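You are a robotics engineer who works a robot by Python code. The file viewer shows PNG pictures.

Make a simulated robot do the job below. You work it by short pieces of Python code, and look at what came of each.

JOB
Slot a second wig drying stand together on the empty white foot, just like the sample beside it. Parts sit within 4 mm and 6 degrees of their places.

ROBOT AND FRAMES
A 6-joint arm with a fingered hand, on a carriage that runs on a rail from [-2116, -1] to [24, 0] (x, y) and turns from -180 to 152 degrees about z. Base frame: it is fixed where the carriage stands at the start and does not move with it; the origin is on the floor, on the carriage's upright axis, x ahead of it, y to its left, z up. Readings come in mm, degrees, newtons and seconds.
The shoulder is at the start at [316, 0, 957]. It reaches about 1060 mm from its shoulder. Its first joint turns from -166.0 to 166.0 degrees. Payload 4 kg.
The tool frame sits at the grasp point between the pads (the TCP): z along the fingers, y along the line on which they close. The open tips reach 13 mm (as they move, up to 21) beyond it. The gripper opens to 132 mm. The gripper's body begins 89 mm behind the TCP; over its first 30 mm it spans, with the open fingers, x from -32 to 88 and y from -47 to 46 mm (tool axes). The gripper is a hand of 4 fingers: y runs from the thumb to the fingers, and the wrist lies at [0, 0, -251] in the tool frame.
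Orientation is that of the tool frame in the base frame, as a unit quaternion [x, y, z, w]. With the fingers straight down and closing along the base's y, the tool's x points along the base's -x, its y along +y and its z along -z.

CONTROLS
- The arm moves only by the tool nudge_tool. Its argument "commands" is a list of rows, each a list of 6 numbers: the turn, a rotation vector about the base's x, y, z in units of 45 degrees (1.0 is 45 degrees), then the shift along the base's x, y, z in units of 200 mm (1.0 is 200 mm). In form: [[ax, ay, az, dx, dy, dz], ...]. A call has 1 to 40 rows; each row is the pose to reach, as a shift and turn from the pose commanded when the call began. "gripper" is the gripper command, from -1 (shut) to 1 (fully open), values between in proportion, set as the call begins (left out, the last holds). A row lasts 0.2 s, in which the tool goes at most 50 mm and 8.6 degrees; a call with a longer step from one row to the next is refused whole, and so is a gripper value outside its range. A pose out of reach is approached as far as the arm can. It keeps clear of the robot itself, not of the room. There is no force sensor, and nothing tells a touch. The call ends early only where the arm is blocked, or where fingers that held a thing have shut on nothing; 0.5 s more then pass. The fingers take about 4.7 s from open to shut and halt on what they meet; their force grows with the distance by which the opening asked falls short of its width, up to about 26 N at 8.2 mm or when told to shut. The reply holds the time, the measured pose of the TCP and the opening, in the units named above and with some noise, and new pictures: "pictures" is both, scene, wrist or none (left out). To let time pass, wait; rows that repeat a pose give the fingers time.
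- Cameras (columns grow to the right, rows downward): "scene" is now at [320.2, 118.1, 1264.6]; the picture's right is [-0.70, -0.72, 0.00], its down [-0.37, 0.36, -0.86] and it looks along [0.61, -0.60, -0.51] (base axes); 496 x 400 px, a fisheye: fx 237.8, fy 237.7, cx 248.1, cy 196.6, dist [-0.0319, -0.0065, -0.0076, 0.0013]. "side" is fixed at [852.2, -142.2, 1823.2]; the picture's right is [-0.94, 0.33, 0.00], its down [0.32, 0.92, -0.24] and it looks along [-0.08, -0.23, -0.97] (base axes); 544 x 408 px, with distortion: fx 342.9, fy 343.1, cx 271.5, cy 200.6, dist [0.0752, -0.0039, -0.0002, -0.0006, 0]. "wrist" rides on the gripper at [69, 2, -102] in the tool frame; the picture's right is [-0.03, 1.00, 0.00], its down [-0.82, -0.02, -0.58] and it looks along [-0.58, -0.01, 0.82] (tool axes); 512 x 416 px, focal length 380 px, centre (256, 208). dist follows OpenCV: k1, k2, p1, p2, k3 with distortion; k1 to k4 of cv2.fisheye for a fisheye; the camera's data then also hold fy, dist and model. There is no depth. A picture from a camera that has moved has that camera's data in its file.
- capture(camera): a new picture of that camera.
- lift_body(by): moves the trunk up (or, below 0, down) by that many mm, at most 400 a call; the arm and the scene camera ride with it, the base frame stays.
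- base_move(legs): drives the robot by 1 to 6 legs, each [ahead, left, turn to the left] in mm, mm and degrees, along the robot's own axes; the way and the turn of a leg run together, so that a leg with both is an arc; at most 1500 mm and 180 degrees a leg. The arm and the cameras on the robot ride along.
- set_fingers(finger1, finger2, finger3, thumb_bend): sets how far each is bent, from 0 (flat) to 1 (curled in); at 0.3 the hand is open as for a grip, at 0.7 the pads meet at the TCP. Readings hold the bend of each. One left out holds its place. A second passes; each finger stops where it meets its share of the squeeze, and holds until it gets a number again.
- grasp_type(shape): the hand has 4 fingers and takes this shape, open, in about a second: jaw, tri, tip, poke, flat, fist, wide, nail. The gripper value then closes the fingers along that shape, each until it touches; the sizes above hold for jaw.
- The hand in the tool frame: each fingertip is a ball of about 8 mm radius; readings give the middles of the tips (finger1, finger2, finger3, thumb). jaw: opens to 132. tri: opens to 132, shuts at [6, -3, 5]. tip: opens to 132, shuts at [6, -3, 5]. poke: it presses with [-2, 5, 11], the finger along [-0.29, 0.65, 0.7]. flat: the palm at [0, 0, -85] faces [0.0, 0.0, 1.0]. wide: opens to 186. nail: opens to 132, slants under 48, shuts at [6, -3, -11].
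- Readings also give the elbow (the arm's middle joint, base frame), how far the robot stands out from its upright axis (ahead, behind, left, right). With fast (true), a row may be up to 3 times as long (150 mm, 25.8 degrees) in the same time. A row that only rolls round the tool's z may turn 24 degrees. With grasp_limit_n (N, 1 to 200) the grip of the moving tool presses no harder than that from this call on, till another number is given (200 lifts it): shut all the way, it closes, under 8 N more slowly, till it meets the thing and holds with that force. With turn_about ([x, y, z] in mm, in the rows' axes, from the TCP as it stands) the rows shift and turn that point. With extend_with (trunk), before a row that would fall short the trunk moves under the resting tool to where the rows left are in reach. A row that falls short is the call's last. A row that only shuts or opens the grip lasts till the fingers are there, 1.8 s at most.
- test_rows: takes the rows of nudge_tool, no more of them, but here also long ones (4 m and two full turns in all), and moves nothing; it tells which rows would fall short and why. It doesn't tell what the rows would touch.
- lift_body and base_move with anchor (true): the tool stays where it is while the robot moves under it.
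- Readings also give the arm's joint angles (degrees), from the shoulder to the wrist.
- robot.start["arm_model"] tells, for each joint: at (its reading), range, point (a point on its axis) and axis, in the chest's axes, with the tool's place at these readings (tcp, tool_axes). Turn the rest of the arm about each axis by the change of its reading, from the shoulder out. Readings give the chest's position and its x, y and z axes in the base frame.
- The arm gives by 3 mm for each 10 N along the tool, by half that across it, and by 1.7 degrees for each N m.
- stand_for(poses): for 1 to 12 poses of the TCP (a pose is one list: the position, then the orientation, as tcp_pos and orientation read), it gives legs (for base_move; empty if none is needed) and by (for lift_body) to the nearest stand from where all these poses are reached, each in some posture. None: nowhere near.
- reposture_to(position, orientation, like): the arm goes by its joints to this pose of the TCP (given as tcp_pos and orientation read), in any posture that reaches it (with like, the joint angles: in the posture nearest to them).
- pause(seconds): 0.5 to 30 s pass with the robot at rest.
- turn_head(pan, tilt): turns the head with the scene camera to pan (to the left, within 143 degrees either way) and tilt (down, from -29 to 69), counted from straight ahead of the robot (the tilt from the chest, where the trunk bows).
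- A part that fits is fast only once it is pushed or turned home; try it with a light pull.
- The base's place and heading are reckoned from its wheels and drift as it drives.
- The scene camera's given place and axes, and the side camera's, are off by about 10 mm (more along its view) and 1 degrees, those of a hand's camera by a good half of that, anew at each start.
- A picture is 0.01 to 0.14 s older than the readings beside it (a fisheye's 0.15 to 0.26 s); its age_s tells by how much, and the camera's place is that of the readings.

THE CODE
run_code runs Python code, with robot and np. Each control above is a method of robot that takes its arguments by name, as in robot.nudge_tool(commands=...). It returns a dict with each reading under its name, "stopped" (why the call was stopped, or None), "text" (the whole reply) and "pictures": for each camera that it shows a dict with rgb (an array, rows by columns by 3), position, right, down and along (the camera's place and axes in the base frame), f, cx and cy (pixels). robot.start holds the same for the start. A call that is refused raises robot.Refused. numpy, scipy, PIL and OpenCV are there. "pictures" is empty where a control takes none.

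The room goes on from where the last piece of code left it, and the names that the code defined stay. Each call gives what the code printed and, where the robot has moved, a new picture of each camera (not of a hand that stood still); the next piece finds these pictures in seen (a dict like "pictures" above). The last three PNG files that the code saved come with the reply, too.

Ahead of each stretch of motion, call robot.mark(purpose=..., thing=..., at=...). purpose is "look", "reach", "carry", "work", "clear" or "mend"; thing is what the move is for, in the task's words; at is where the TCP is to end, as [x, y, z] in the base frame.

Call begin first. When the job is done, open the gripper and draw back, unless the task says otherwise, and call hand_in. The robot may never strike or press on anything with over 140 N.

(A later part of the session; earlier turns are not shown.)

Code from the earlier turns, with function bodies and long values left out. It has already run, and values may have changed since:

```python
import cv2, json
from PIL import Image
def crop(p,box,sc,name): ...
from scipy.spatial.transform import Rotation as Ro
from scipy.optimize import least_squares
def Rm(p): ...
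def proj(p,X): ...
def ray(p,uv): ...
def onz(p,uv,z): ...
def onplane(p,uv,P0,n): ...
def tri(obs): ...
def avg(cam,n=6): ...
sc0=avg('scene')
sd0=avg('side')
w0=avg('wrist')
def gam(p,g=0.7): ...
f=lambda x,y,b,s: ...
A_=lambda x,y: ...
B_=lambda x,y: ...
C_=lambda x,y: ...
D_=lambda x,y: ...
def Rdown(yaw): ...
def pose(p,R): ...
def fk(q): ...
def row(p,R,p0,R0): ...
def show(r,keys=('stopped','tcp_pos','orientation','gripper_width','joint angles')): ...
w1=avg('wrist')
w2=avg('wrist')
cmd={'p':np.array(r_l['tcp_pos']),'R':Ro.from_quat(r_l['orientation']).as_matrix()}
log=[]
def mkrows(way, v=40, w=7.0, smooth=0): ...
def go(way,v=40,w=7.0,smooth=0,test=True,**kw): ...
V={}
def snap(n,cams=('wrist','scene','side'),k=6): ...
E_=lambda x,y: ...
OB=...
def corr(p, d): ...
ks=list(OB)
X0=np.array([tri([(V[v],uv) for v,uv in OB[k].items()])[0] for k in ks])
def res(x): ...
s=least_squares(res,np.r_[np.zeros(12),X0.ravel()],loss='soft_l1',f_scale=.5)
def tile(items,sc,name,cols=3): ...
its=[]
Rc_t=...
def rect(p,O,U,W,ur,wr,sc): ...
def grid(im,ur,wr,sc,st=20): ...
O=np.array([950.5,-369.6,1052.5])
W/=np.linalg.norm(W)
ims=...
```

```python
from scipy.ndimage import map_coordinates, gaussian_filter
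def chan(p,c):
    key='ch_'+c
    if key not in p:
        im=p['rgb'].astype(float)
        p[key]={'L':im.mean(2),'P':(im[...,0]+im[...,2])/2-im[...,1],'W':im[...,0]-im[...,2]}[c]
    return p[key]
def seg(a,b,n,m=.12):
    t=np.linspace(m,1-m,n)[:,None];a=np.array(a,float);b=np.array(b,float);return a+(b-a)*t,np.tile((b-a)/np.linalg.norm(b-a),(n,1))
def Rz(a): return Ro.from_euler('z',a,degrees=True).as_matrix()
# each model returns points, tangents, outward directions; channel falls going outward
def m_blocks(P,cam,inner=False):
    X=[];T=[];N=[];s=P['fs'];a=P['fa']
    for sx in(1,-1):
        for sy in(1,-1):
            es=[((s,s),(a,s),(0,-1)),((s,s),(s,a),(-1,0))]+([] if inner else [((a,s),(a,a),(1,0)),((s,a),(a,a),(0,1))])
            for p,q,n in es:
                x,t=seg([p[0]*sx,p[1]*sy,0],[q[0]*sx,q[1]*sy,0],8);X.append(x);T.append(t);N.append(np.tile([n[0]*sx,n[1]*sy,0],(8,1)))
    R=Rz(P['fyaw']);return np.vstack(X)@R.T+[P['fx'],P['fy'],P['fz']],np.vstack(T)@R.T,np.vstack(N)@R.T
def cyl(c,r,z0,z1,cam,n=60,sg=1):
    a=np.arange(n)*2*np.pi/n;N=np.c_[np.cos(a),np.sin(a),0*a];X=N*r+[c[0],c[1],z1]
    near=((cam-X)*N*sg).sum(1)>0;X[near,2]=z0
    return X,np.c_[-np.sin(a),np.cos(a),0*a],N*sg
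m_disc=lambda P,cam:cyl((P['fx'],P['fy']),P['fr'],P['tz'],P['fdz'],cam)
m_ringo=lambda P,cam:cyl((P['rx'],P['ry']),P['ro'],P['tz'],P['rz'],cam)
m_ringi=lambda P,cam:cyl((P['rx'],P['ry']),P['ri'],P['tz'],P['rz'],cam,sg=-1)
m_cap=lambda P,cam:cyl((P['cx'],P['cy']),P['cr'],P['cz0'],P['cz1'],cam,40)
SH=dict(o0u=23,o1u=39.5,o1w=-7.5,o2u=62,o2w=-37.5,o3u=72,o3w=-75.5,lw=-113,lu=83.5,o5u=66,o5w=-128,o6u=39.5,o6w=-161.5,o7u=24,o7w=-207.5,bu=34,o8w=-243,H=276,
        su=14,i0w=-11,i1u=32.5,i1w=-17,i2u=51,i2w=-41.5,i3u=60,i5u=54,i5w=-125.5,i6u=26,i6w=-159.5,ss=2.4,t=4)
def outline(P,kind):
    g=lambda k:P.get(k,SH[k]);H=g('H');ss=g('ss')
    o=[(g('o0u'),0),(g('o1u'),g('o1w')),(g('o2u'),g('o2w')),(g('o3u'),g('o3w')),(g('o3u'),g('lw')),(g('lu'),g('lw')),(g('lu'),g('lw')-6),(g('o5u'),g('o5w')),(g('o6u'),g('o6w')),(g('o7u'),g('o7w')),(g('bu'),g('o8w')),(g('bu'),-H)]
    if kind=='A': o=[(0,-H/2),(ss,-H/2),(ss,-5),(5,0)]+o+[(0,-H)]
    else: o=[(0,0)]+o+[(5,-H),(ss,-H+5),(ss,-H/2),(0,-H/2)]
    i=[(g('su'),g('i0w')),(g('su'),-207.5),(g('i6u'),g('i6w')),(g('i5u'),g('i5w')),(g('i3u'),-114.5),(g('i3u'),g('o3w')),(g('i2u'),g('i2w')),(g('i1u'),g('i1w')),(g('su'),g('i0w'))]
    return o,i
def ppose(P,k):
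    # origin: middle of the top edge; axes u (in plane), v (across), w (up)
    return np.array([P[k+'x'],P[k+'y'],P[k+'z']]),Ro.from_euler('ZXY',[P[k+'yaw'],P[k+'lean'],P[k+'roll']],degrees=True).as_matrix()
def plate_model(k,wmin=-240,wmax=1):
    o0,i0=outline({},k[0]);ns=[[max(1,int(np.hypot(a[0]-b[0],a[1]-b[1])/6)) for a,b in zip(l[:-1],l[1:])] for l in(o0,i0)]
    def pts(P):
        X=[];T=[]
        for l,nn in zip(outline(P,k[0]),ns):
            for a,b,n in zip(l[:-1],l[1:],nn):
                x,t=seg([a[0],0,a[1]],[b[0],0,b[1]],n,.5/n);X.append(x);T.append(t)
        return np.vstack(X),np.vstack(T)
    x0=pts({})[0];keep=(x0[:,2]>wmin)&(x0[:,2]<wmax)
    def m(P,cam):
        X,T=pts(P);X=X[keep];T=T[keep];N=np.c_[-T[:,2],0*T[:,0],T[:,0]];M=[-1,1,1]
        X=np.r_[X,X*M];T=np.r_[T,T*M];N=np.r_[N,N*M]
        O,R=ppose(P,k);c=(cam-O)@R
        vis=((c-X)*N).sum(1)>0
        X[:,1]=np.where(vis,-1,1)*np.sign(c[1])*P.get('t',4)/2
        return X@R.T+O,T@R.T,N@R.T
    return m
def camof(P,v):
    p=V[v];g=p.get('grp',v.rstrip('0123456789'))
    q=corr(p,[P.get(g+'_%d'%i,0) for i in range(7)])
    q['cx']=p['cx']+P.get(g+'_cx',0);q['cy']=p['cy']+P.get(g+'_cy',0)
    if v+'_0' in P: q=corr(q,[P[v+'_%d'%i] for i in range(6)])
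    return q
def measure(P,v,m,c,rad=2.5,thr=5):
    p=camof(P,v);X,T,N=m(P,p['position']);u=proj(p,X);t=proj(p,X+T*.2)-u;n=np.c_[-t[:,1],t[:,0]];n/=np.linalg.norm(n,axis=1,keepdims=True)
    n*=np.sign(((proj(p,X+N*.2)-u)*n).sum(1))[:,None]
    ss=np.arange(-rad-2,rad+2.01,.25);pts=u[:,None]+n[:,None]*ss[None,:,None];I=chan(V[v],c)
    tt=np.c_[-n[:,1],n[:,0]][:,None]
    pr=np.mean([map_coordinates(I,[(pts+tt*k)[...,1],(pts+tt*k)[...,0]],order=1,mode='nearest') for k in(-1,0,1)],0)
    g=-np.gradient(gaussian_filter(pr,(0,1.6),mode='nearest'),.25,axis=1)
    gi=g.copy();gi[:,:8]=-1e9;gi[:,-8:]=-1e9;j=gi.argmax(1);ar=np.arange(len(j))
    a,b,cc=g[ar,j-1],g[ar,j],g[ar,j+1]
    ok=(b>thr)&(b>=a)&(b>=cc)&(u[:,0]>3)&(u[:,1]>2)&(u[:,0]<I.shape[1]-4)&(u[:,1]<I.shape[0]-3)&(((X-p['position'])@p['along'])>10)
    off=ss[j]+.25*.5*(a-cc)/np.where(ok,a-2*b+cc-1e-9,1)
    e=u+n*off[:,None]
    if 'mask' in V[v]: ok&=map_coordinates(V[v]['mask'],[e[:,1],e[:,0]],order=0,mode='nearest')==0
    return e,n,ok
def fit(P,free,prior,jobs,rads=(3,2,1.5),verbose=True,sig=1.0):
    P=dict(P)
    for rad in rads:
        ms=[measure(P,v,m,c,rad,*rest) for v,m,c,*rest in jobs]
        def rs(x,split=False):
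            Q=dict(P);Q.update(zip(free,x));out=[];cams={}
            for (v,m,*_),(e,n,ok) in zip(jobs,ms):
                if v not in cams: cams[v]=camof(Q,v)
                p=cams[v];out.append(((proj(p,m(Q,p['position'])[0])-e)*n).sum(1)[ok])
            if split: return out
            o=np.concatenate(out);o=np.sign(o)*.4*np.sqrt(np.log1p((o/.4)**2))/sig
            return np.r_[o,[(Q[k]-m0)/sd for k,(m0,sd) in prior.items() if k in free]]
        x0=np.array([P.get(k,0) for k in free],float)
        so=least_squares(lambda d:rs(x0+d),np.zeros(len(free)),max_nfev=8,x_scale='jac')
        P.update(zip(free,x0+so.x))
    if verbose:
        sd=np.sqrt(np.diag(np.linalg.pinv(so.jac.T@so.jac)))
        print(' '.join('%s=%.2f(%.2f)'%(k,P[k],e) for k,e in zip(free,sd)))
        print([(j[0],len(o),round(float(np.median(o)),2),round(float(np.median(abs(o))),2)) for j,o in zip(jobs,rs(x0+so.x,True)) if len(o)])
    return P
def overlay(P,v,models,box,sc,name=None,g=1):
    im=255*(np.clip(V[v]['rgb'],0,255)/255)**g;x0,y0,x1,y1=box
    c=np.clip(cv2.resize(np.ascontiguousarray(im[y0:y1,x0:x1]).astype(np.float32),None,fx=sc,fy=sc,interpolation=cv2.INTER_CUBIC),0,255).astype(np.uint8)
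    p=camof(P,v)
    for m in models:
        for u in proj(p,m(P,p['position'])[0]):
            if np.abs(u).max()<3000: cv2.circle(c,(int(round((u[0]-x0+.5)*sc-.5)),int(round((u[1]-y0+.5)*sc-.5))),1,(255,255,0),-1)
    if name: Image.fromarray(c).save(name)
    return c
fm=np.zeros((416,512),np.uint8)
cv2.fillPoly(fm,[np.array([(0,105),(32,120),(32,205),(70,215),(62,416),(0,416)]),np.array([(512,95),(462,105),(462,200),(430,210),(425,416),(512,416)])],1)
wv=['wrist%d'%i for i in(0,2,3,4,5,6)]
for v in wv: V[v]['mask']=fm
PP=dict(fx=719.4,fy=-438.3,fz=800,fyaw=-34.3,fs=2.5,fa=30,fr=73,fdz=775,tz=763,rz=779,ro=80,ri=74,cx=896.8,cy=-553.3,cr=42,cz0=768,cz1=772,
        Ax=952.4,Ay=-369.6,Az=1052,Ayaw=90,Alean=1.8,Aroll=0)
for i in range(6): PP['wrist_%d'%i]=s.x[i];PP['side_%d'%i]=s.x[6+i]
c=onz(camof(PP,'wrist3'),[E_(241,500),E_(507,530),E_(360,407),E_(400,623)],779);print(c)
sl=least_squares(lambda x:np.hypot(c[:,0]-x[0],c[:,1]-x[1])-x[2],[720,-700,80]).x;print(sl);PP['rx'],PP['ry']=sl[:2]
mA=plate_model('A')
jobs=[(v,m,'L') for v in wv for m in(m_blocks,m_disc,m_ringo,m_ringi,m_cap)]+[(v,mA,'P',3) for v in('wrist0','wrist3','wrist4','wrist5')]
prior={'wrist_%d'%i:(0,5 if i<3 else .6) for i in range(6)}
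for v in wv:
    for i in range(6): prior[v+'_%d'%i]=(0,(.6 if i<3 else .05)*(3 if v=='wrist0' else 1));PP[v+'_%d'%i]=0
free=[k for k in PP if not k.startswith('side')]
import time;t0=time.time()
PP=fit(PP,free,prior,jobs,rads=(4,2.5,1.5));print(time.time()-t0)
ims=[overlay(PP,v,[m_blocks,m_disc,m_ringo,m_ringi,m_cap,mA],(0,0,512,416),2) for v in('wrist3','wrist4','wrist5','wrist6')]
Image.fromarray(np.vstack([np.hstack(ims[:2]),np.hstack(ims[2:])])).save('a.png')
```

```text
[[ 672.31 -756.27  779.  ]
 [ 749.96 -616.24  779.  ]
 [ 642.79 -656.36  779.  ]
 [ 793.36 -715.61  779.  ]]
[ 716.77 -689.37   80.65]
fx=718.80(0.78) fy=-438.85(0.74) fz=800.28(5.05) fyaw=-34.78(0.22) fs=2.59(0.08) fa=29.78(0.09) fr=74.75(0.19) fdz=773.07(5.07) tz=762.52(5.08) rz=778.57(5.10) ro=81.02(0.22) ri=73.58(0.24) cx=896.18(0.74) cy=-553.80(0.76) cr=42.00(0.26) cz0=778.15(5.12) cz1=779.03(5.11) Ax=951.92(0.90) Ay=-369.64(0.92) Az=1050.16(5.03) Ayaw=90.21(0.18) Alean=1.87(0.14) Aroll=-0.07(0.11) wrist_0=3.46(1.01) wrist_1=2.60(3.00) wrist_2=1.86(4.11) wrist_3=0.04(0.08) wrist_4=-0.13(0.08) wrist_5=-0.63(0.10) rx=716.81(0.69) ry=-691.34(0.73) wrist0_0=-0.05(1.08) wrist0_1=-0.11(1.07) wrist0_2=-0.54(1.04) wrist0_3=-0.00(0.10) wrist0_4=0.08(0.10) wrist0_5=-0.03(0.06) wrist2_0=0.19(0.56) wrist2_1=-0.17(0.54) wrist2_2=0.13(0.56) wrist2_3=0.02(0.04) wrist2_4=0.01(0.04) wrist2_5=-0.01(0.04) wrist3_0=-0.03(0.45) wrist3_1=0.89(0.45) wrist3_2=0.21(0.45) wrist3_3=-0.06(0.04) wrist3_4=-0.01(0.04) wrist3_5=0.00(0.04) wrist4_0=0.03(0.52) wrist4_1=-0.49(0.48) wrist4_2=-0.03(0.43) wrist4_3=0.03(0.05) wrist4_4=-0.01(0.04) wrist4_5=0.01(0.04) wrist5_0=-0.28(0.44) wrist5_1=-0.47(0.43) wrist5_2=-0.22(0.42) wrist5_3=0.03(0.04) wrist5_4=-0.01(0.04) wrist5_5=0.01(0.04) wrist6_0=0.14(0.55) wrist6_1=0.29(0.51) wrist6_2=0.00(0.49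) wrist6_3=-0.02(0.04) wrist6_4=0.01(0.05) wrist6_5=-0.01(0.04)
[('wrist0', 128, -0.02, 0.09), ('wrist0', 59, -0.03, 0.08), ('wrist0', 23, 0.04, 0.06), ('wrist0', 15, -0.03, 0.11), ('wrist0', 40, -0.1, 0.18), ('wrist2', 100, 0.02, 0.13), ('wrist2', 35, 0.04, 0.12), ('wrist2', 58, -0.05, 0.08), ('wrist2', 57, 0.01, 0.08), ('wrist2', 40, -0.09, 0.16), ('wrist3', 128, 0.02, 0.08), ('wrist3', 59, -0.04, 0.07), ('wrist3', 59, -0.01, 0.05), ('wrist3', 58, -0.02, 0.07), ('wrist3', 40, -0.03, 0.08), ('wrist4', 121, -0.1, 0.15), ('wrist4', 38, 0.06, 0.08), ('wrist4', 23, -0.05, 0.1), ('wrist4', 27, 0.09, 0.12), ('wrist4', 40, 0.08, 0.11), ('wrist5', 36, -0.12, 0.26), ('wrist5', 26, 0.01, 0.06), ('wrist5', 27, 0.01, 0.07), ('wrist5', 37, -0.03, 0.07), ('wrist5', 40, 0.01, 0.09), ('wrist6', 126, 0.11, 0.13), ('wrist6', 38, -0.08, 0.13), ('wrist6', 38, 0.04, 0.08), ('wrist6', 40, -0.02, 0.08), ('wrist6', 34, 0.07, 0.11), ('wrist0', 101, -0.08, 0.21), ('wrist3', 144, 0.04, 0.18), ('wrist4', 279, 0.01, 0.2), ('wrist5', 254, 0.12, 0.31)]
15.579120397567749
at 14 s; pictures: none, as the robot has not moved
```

```python
PP.update({k:v for k,v in SH.items() if k not in PP})
shf=[k for k in SH if k not in('H','o8w')]
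pr2={k:(SH[k],1.0) for k in shf}
jA=[(v,mA,'P',3) for v in('wrist0','wrist3','wrist4','wrist5')]
PP=fit(PP,['Ax','Ay','Az','Ayaw','Alean','Aroll']+shf,pr2,jA,rads=(2,1.5))
PP.update(Bx=850,By=-228,Bz=PP['Az'],Byaw=90,Blean=0,Broll=0);mB=plate_model('B')
PP=fit(PP,['Bx','By','Bz','Byaw','Blean'],{'Bz':(PP['Az'],.1),'Byaw':(90,1)},[(v,mB,'P',3) for v in('wrist0','wrist4')],rads=(5,3,2,1.5))
for g,v in(('side','side3'),('scene','scene3')):
    fr=[g+'_%d'%i for i in range(6)]
    PP=fit(PP,fr,{k:(0,10 if i<3 else 1) for i,k in enumerate(fr)},[(v,m,'L',4) for m in(m_disc,m_ringo,m_ringi,m_cap)]+([(v,mA,'P',2),(v,mB,'P',2)] if g=='scene' else [(v,m_blocks,'L',4)]),rads=(4,2,1.2))
ms=[m_blocks,m_disc,m_ringo,m_ringi,m_cap,mA,mB]
overlay(PP,'scene3',ms,(170,120,350,280),6,'a.png',.7);overlay(PP,'side3',ms,(180,80,320,290),5,'b.png',.7)
def toolpose(v):
    p=V[v]
    if v+'_0' in PP: p=corr(p,[PP[v+'_%d'%i] for i in range(6)])
    Rt=Rm(p).T@Rc_t.T;return p['position']-Rt@[68.7,1.8,-101.7],Rt
def tips_overlay(v,name,sc=2.5):
    c=overlay(PP,v,[],(0,0,512,416),sc);p=camof(PP,v);o,Rt=toolpose(v)
    for t in V[v]['r']['fingertips']:
        X=o+Rt@t;d=X-p['position'];d/=np.linalg.norm(d);a=np.cross(d,[0,0,1]);a/=np.linalg.norm(a);b=np.cross(d,a)
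        for u in proj(p,[X+8*(a*np.cos(k)+b*np.sin(k)) for k in np.linspace(0,6.28,40)]): cv2.circle(c,(int((u[0]+.5)*sc),int((u[1]+.5)*sc)),1,(255,255,0),-1)
    Image.fromarray(c).save(name)
tips_overlay('wrist6','c.png')
```

```text
Ax=951.56(0.30) Ay=-369.63(0.10) Az=1050.45(0.35) Ayaw=90.15(0.12) Alean=1.64(0.13) Aroll=-0.06(0.05) o0u=23.33(0.91) o1u=39.55(0.64) o1w=-7.36(0.64) o2u=62.34(0.37) o2w=-37.43(0.76) o3u=71.97(0.16) o3w=-74.87(0.73) lw=-113.78(0.63) lu=83.66(0.57) o5u=66.31(0.68) o5w=-128.36(0.73) o6u=40.43(0.51) o6w=-162.25(0.83) o7u=24.10(0.34) o7w=-207.82(0.78) bu=33.53(0.57) su=13.86(0.08) i0w=-11.02(0.56) i1u=32.19(0.62) i1w=-17.20(0.62) i2u=51.03(0.39) i2w=-41.80(0.73) i3u=59.87(0.19) i5u=53.52(0.69) i5w=-125.16(0.83) i6u=25.95(0.42) i6w=-159.74(0.76) ss=2.59(0.09) t=4.00(0.30)
[('wrist0', 101, -0.01, 0.1), ('wrist3', 144, -0.02, 0.1), ('wrist4', 278, -0.04, 0.13), ('wrist5', 254, 0.02, 0.13)]
Bx=846.32(0.88) By=-229.57(0.14) Bz=1050.44(0.10) Byaw=89.84(0.32) Blean=-1.62(0.29)
[('wrist0', 185, 0.07, 0.13), ('wrist4', 81, 0.04, 0.29)]
side_0=2.34(6.67) side_1=1.62(5.47) side_2=-7.05(3.54) side_3=-0.23(0.29) side_4=0.26(0.35) side_5=0.48(0.15)
[('side3', 60, 0.12, 0.15), ('side3', 51, 0.03, 0.04), ('side3', 52, -0.04, 0.09), ('side3', 40, 0.02, 0.1), ('side3', 128, 0.05, 0.08)]
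scene_0=0.58(2.41) scene_1=-2.72(2.35) scene_2=-3.32(1.69) scene_3=0.77(0.17) scene_4=0.14(0.17) scene_5=-0.57(0.11)
[('scene3', 42, 0.09, 0.22), ('scene3', 56, -0.12, 0.15), ('scene3', 49, -0.12, 0.2), ('scene3', 40, -0.02, 0.15), ('scene3', 222, 0.02, 0.18), ('scene3', 223, 0.08, 0.18)]
at 14 s; pictures: a.png, b.png, c.png
```

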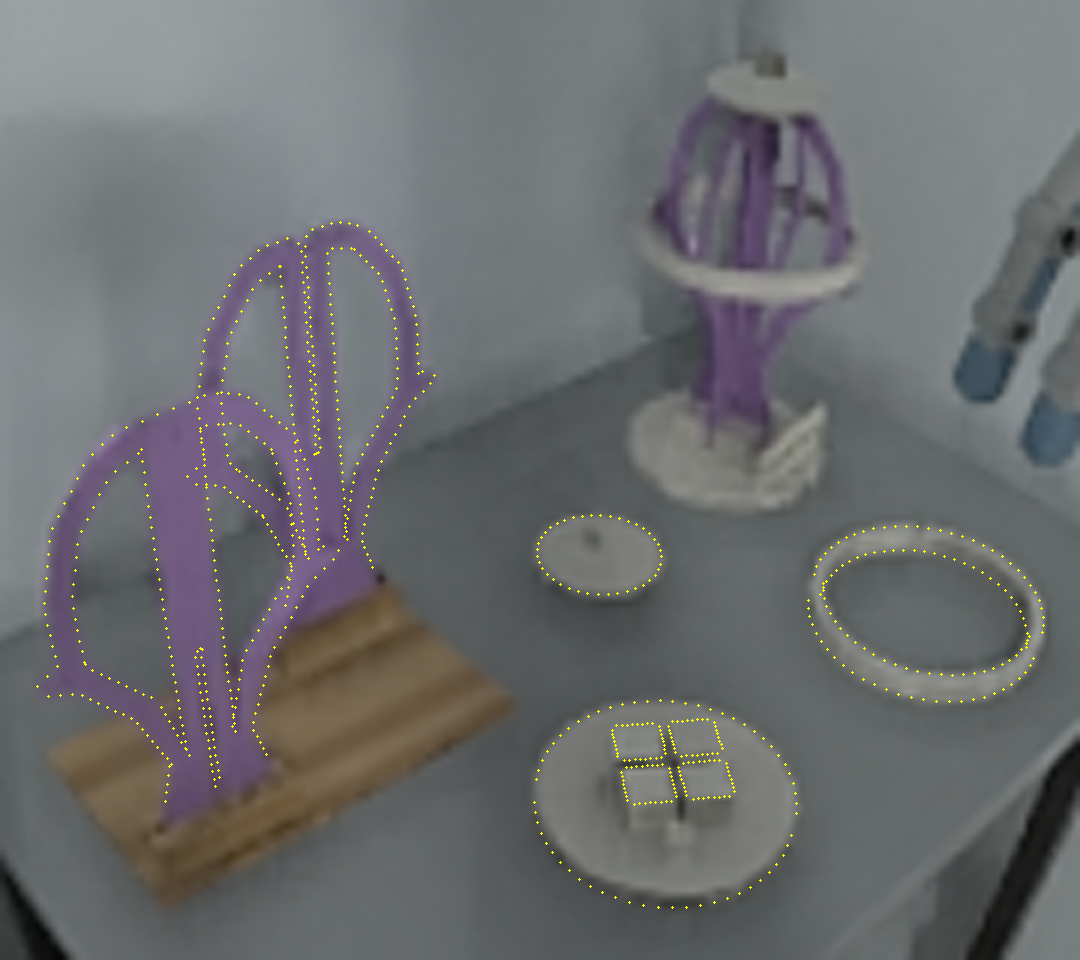

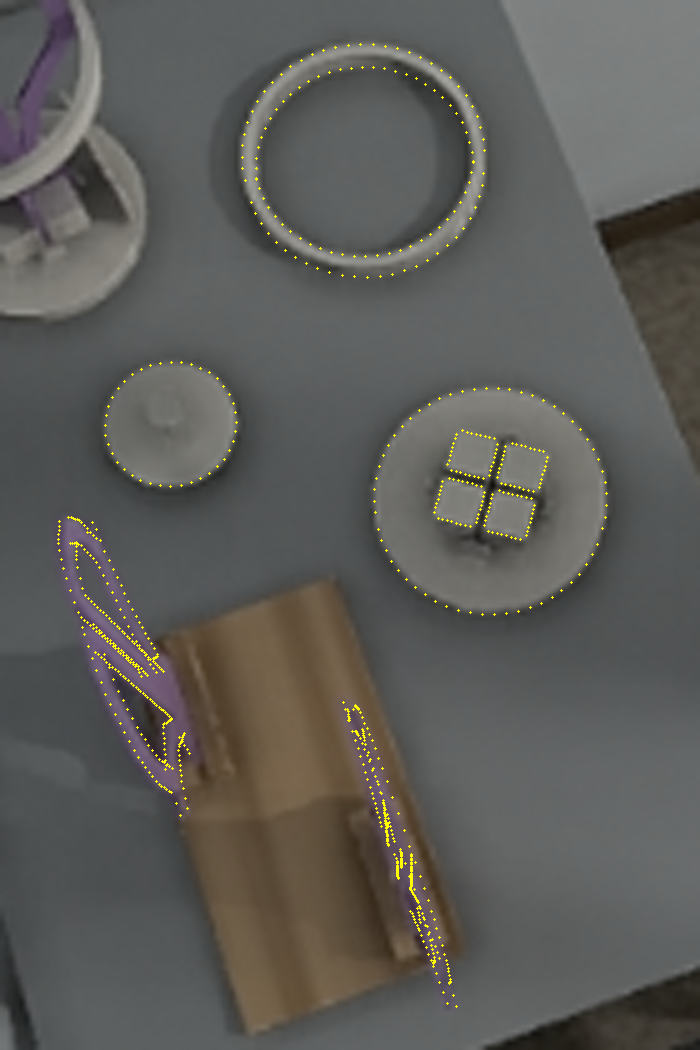

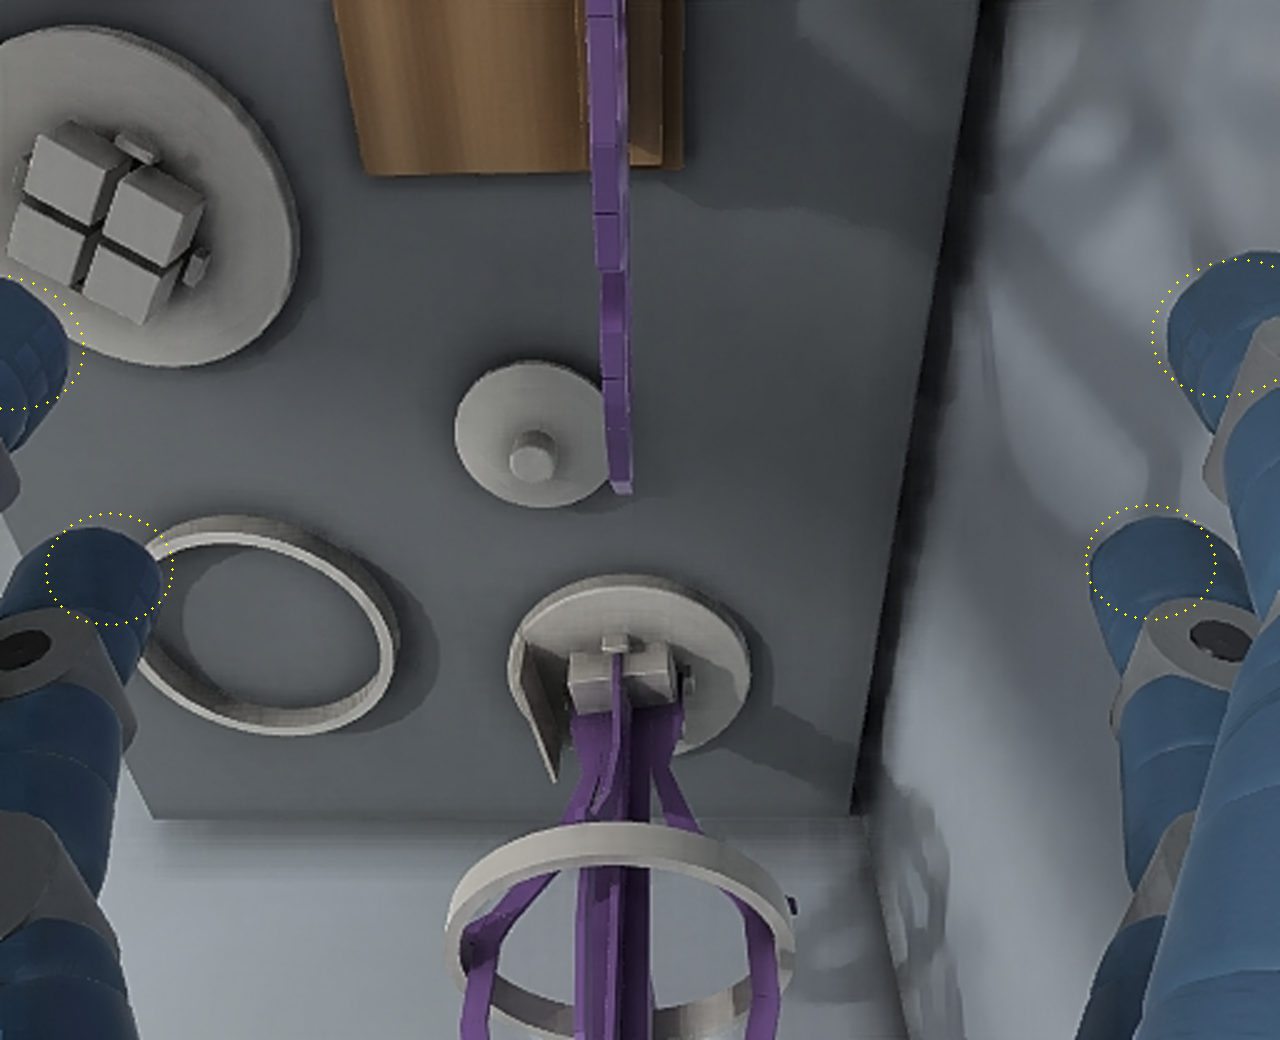

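```python
robot.mark(purpose="reach",thing="purple frame with the slot at its top",at=[943,-369.6,1047.5])
r=go([([943,-369.6,1047.5],Rdown(-89.8))],v=6,gripper=-0.5)
print(r['fingertips'])
snap(7,k=1)
tips_overlay('wrist7','c.png')
c=np.array(Image.open('c.png'));p=camof(PP,'wrist7')
for u in proj(p,mA(PP,p['position'])[0]): cv2.circle(c,(int((u[0]+.5)*2.5),int((u[1]+.5)*2.5)),1,(255,0,0),-1)
Image.fromarray(c).save('c.png')
c=overlay(PP,'scene7',[mA],(180,110,270,200),10,None,.7);o,Rt=toolpose('wrist7')
for u in proj(camof(PP,'scene7'),[o+Rt@t for t in r['fingertips']]): cv2.circle(c,(int((u[0]-180+.5)*10),int((u[1]-110+.5)*10)),24,(255,0,0),1)
Image.fromarray(c).save('a.png')
```

```text
tcp [943.7, -370.4, 1048.7] err [ 0.7 -0.8  1.2] [-0.    0.32 -0.28] w 31.1 q [-11.3, 46.0, 0.0, 56.4, -0.1, 77.8, -18.5] chest [272.7, -142.6, 1076.3]
[[17.8, 23.4, 4.5], [-18.2, 23.2, 4.2], [-17.9, -23.3, 3.8], [18.0, -25.1, 4.1]]
at 16 s; pictures: scene, wrist, side, c.png, a.png
```

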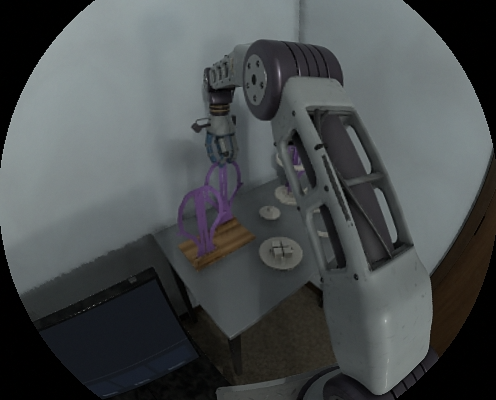

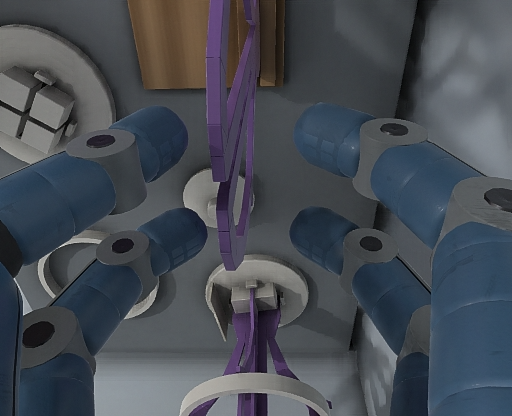

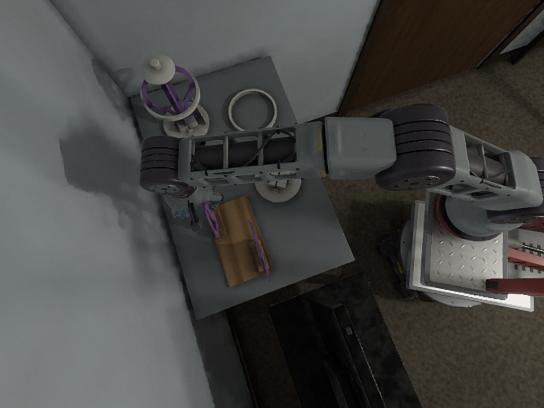

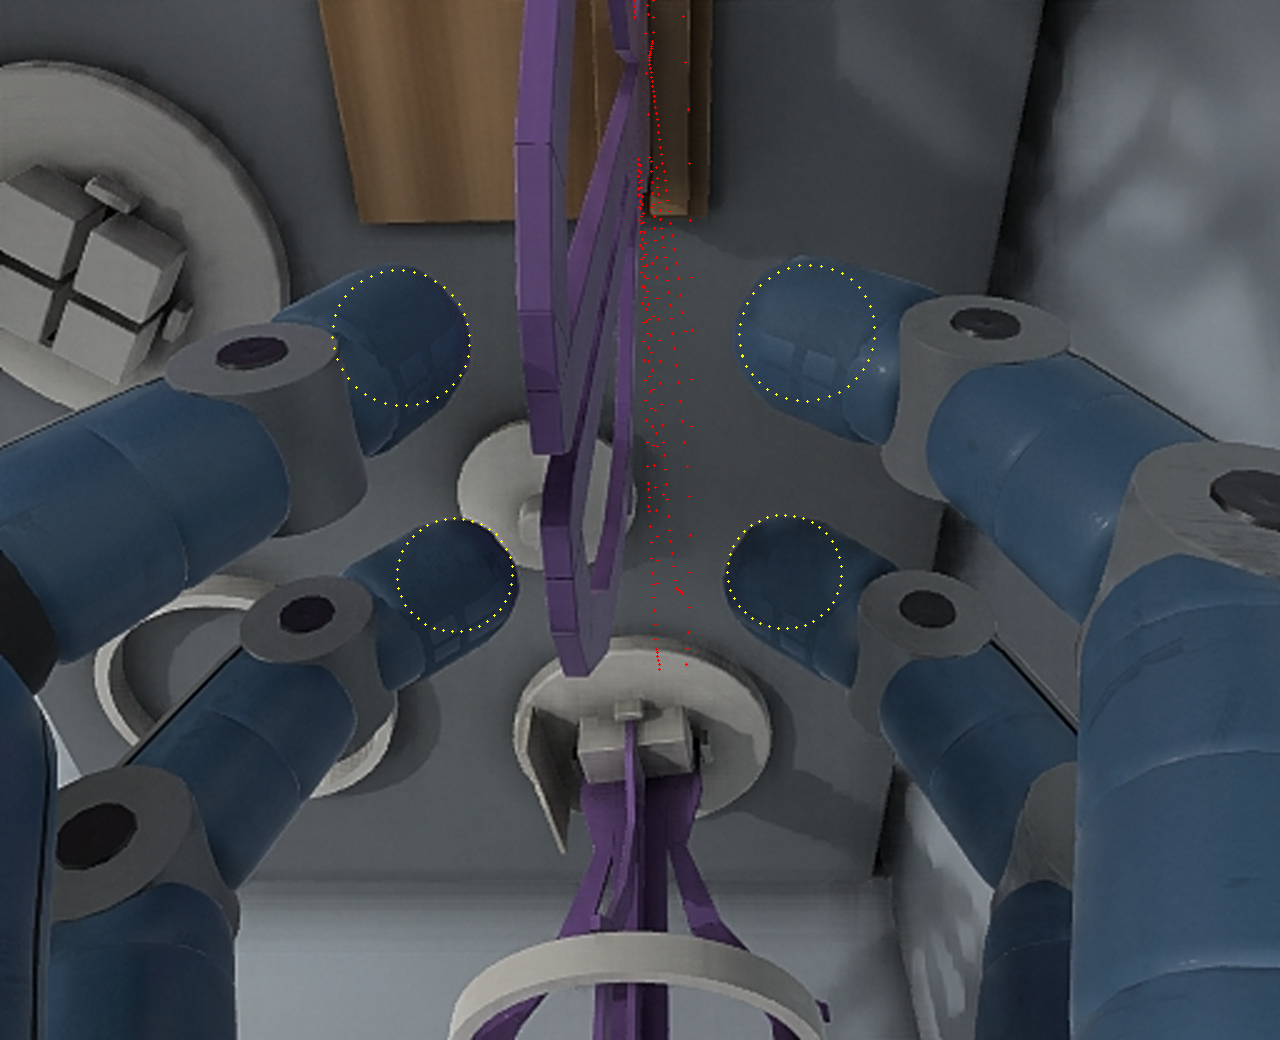

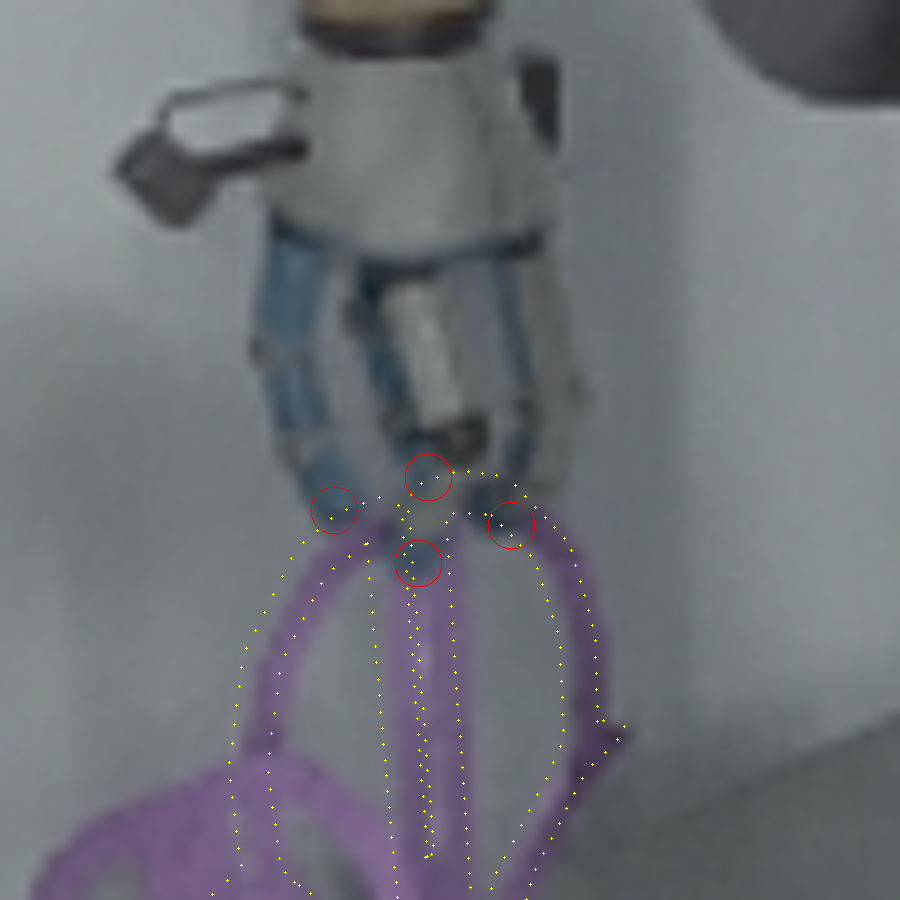

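```python
def fingermask(v,d=4):
    im=V[v]['rgb'].astype(float);m=((im[...,2]-im[...,0]>22)&(im[...,1]>im[...,0]+8)).astype(np.uint8)
    V[v]['mask']=cv2.dilate(m,np.ones((2*d+1,2*d+1),np.uint8))
def vfree(v,sp=.6,sr=.05):
    pr={v+'_%d'%i:(0,sp if i<3 else sr) for i in range(6)}
    for k in pr: PP.setdefault(k,0)
    return pr
fingermask('wrist7');fingermask('scene7',1)
PP['Ax']=936.6;PP['Alean']=-1.64
pr=vfree('wrist7')
pk=lambda k:[k+a for a in('x','y','z','yaw','lean','roll')]
PP=fit(PP,list(pr),pr,[('wrist7',m,'L') for m in(m_blocks,m_disc,m_cap)])
PP=fit(PP,pk('A'),{'Az':(1050.4,.5),'Aroll':(0,.1)},[('wrist7',mA,'P',3),('scene7',mA,'P',2)],rads=(5,3,1.5))
o,Rt=toolpose('wrist7');O,R=ppose(PP,'A');print(o,[(o+Rt@t-O)@R for t in r['fingertips']])
overlay(PP,'wrist7',[mA,m_blocks],(0,0,400,300),3,'a.png');
```

```text
wrist7_0=-0.06(0.37) wrist7_1=-0.65(0.34) wrist7_2=-0.61(0.44) wrist7_3=0.04(0.04) wrist7_4=-0.02(0.04) wrist7_5=0.01(0.05)
[('wrist7', 101, 0.1, 0.14), ('wrist7', 22, 0.1, 0.14), ('wrist7', 24, -0.01, 0.23)]
Ax=936.24(0.09) Ay=-368.57(0.34) Az=1050.99(0.36) Ayaw=89.88(0.09) Alean=-1.84(0.07) Aroll=0.04(0.09)
[('wrist7', 131, 0.05, 0.25), ('scene7', 207, 0.1, 0.36)]
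[ 943.96 -369.83 1048.22] [array([ 16.53, -30.87,  -8.39]), array([-19.47, -30.64,  -8.06]), array([-19.12,  15.81,  -5.95]), array([16.78, 17.58, -6.2 ])]
at 16 s; pictures: a.png
```

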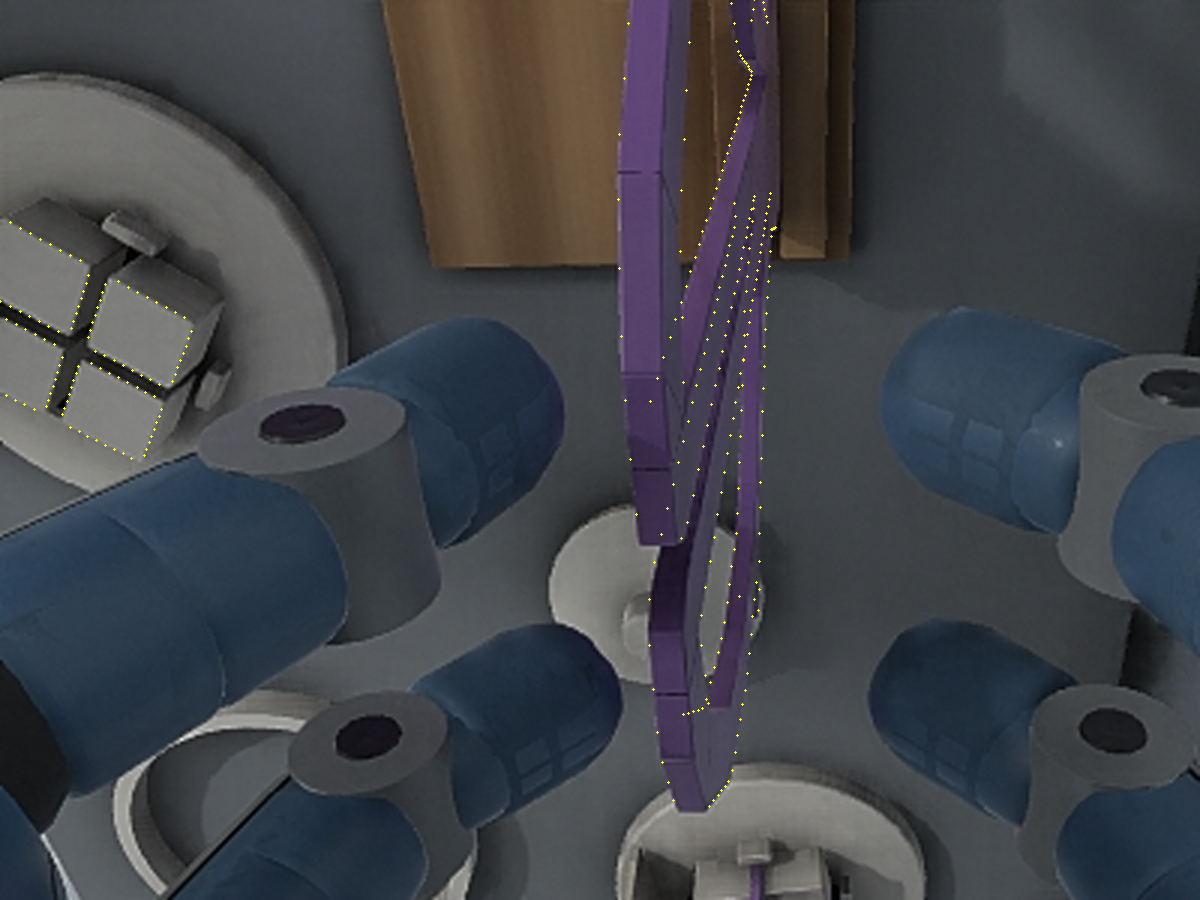

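```python
def grip(g,n=1,**kw):
    r=robot.nudge_tool(commands=[[0]*6]*n,gripper=g,**kw);log.append((dict(cmd),r))
    print(r['stopped'],r['clock'],r['tcp_pos'],r['gripper_width'],r['fingertips'],r['bend']);return r
r=grip(-1)
snap(8,k=1)
tips_overlay('wrist8','c.png')
```

```text
None 18.2 [944.1, -367.9, 1047.6] 0.3 [[17.2, 6.0, 4.5], [-19.5, 5.6, 5.3], [-17.1, -7.2, 4.9], [18.0, -6.8, 4.0]] [0.71, 0.71, 0.71, 0.7]
at 18 s; pictures: scene, wrist, side, c.png
```

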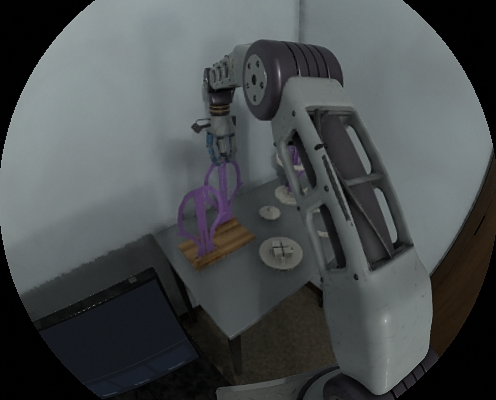

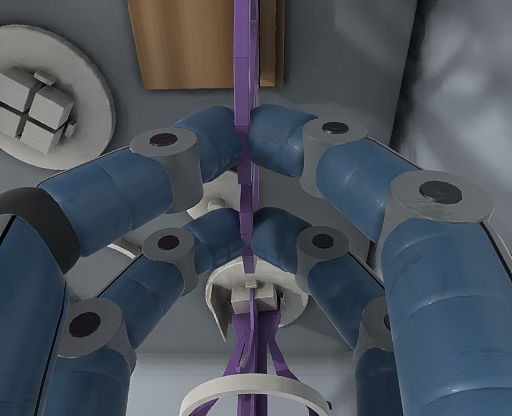

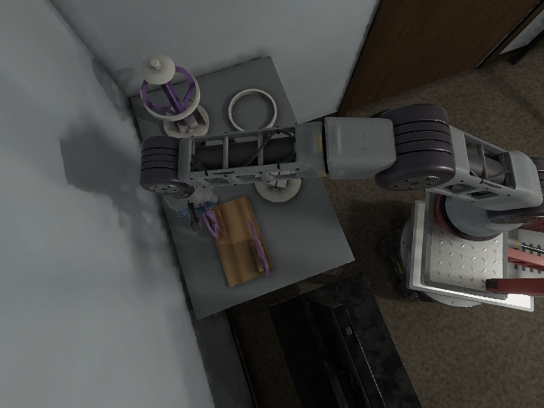

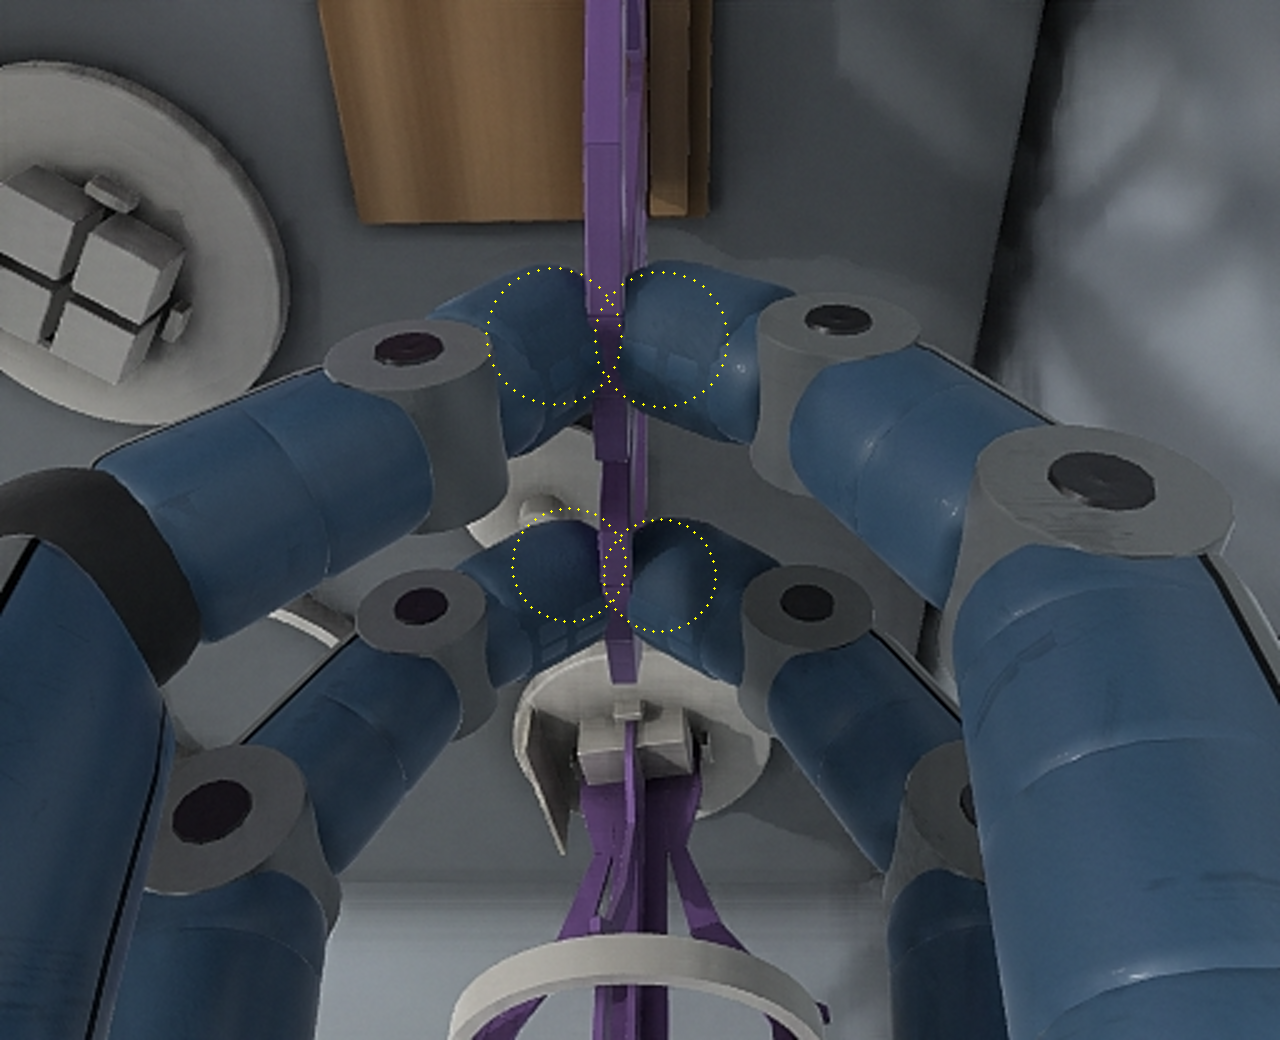

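```python
robot.mark(purpose="carry",thing="purple frame with the slot at its top",at=[718,-439,1050])
r=go([([943,-369.6,1098],Rdown(-89.8))],v=14)
snap(9,k=1)
fingermask('wrist9');fingermask('scene9',1)
PP.update(Ax=944,Az=1101,Alean=0)
mAf=plate_model('A',-300)
pr=vfree('wrist9')
PP=fit(PP,list(pr),pr,[('wrist9',m,'L') for m in(m_blocks,m_disc,m_cap)])
PP=fit(PP,pk('A'),{'Az':(1101,1),'Aroll':(0,.3)},[('wrist9',mAf,'P',3),('scene9',mAf,'P',2)],rads=(5,3,1.5))
overlay(PP,'scene9',[mAf],(180,120,280,240),8,'a.png',.7);overlay(PP,'wrist9',[],(180,0,320,280),4,'b.png');
```

```text
tcp [943.4, -370.4, 1098.6] err [ 0.4 -0.8  0.6] [-0.    0.32 -0.28] w 0.3 q [-11.3, 45.6, 0.0, 49.6, -0.1, 85.1, -18.5] chest [272.7, -142.6, 1076.3]
wrist9_0=0.17(0.39) wrist9_1=0.10(0.37) wrist9_2=-0.24(0.47) wrist9_3=-0.01(0.04) wrist9_4=-0.00(0.04) wrist9_5=0.01(0.05)
[('wrist9', 126, 0.09, 0.12), ('wrist9', 48, 0.07, 0.11), ('wrist9', 13, 0.35, 0.37)]
Ax=944.50(0.10) Ay=-370.23(0.50) Az=1100.66(0.58) Ayaw=90.12(0.13) Alean=1.43(0.06) Aroll=-0.19(0.22)
[('wrist9', 86, 0.03, 0.42), ('scene9', 256, 0.05, 0.17)]
at 20 s; pictures: scene, wrist, side, a.png, b.png
```

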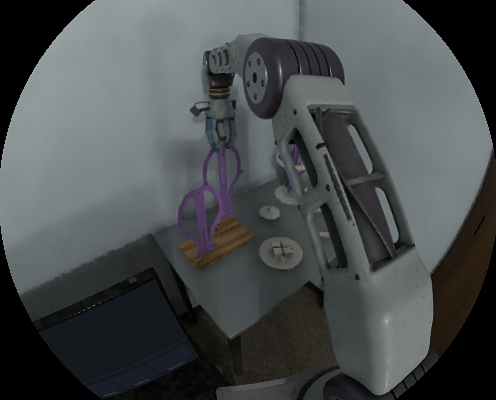

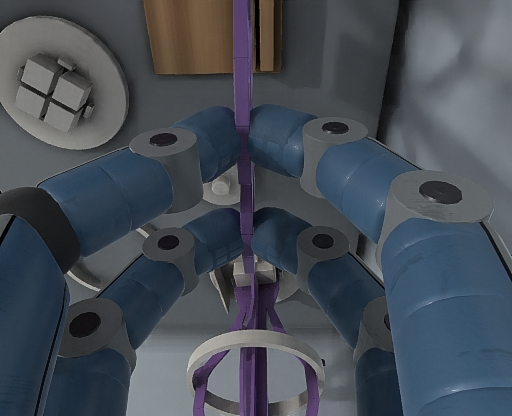

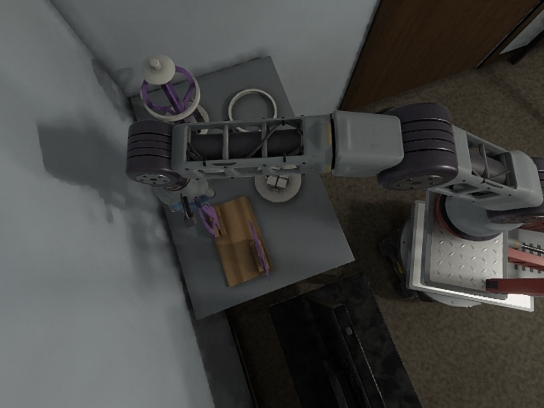

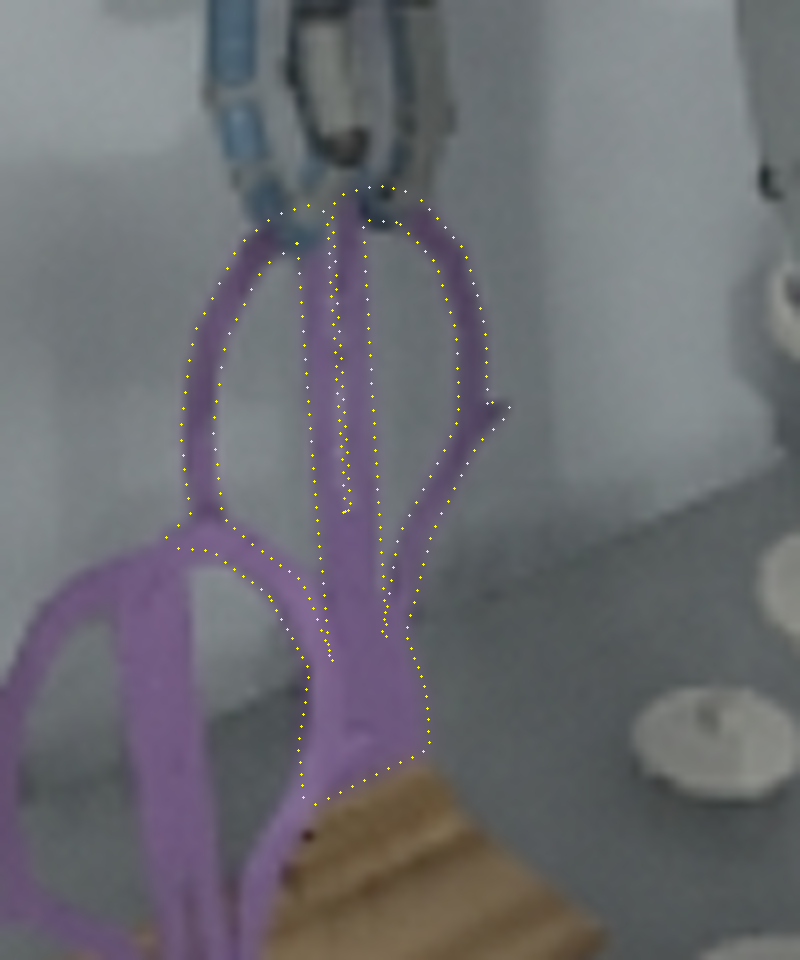

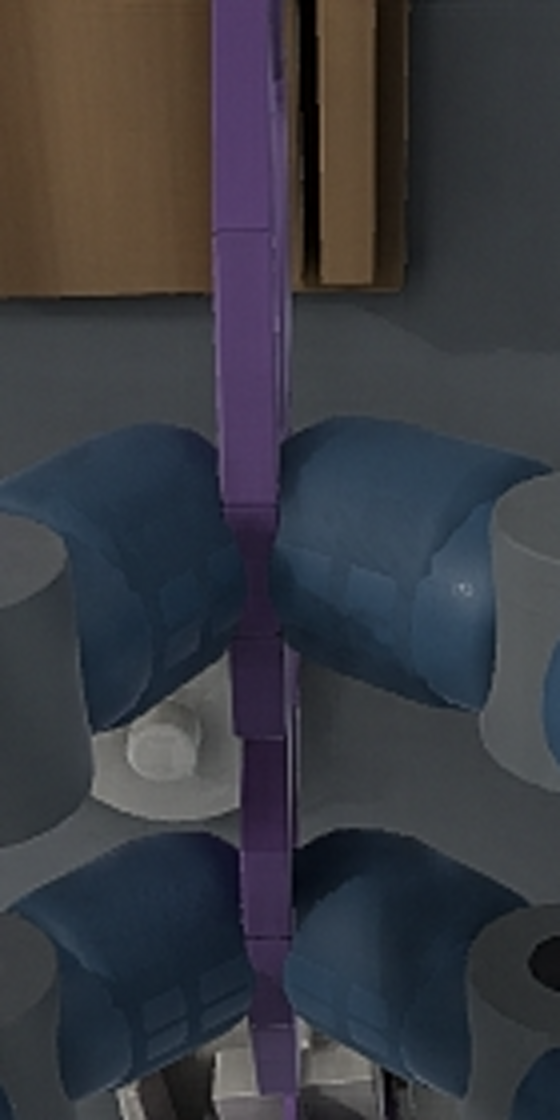

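```python
def inhand(v,k):
    o,Rt=toolpose(v);O,R=ppose(PP,k);return Rt.T@(O-o),Rt.T@R
hp,hR=inhand('wrist9','A');print(hp,hR)
def tool_for(O,R,hp,hR):
    Rt=R@hR.T;return np.array(O)-Rt@hp,Ro.from_matrix(Rt).as_matrix()
yawA=PP['fyaw']+180
tp,tR=tool_for([PP['fx'],PP['fy'],PP['fz']+278+9],Rz(yawA),hp,hR);tp-=[.8,0,.8];print(tp)
r=go([([875,-425,1102],Rdown(-68)),([tp[0]+15,tp[1],1099],tR),(tp,tR)],v=25,w=5,smooth=.8)
snap(10,k=1)
fingermask('wrist10');fingermask('scene10',1)
PP.update(Ax=PP['fx'],Ay=PP['fy'],Az=PP['fz']+287,Ayaw=yawA,Alean=0,Aroll=0)
overlay(PP,'scene10',[mAf,m_blocks],(235,150,335,275),8,'a.png',.7);overlay(PP,'wrist10',[m_blocks],(160,0,340,200),5,'b.png');overlay(PP,'side10',[mAf,m_blocks],(230,130,330,220),9,'c.png',.7);
```

```text
[-0.66 -0.14 -2.37] [[ 1.   -0.   -0.  ]
 [-0.   -1.    0.02]
 [-0.   -0.02 -1.  ]]
[ 717.56 -438.33 1084.1 ]
tcp [719.5, -437.9, 1083.4] err [ 1.94  0.43 -0.7 ] [0.02 0.16 0.17] w 0.3 q [4.0, 19.3, 0.0, 96.5, 1.1, 64.2, -89.5] chest [272.7, -142.5, 1076.3]
at 23 s; pictures: scene, wrist, side, a.png, b.png, c.png
```

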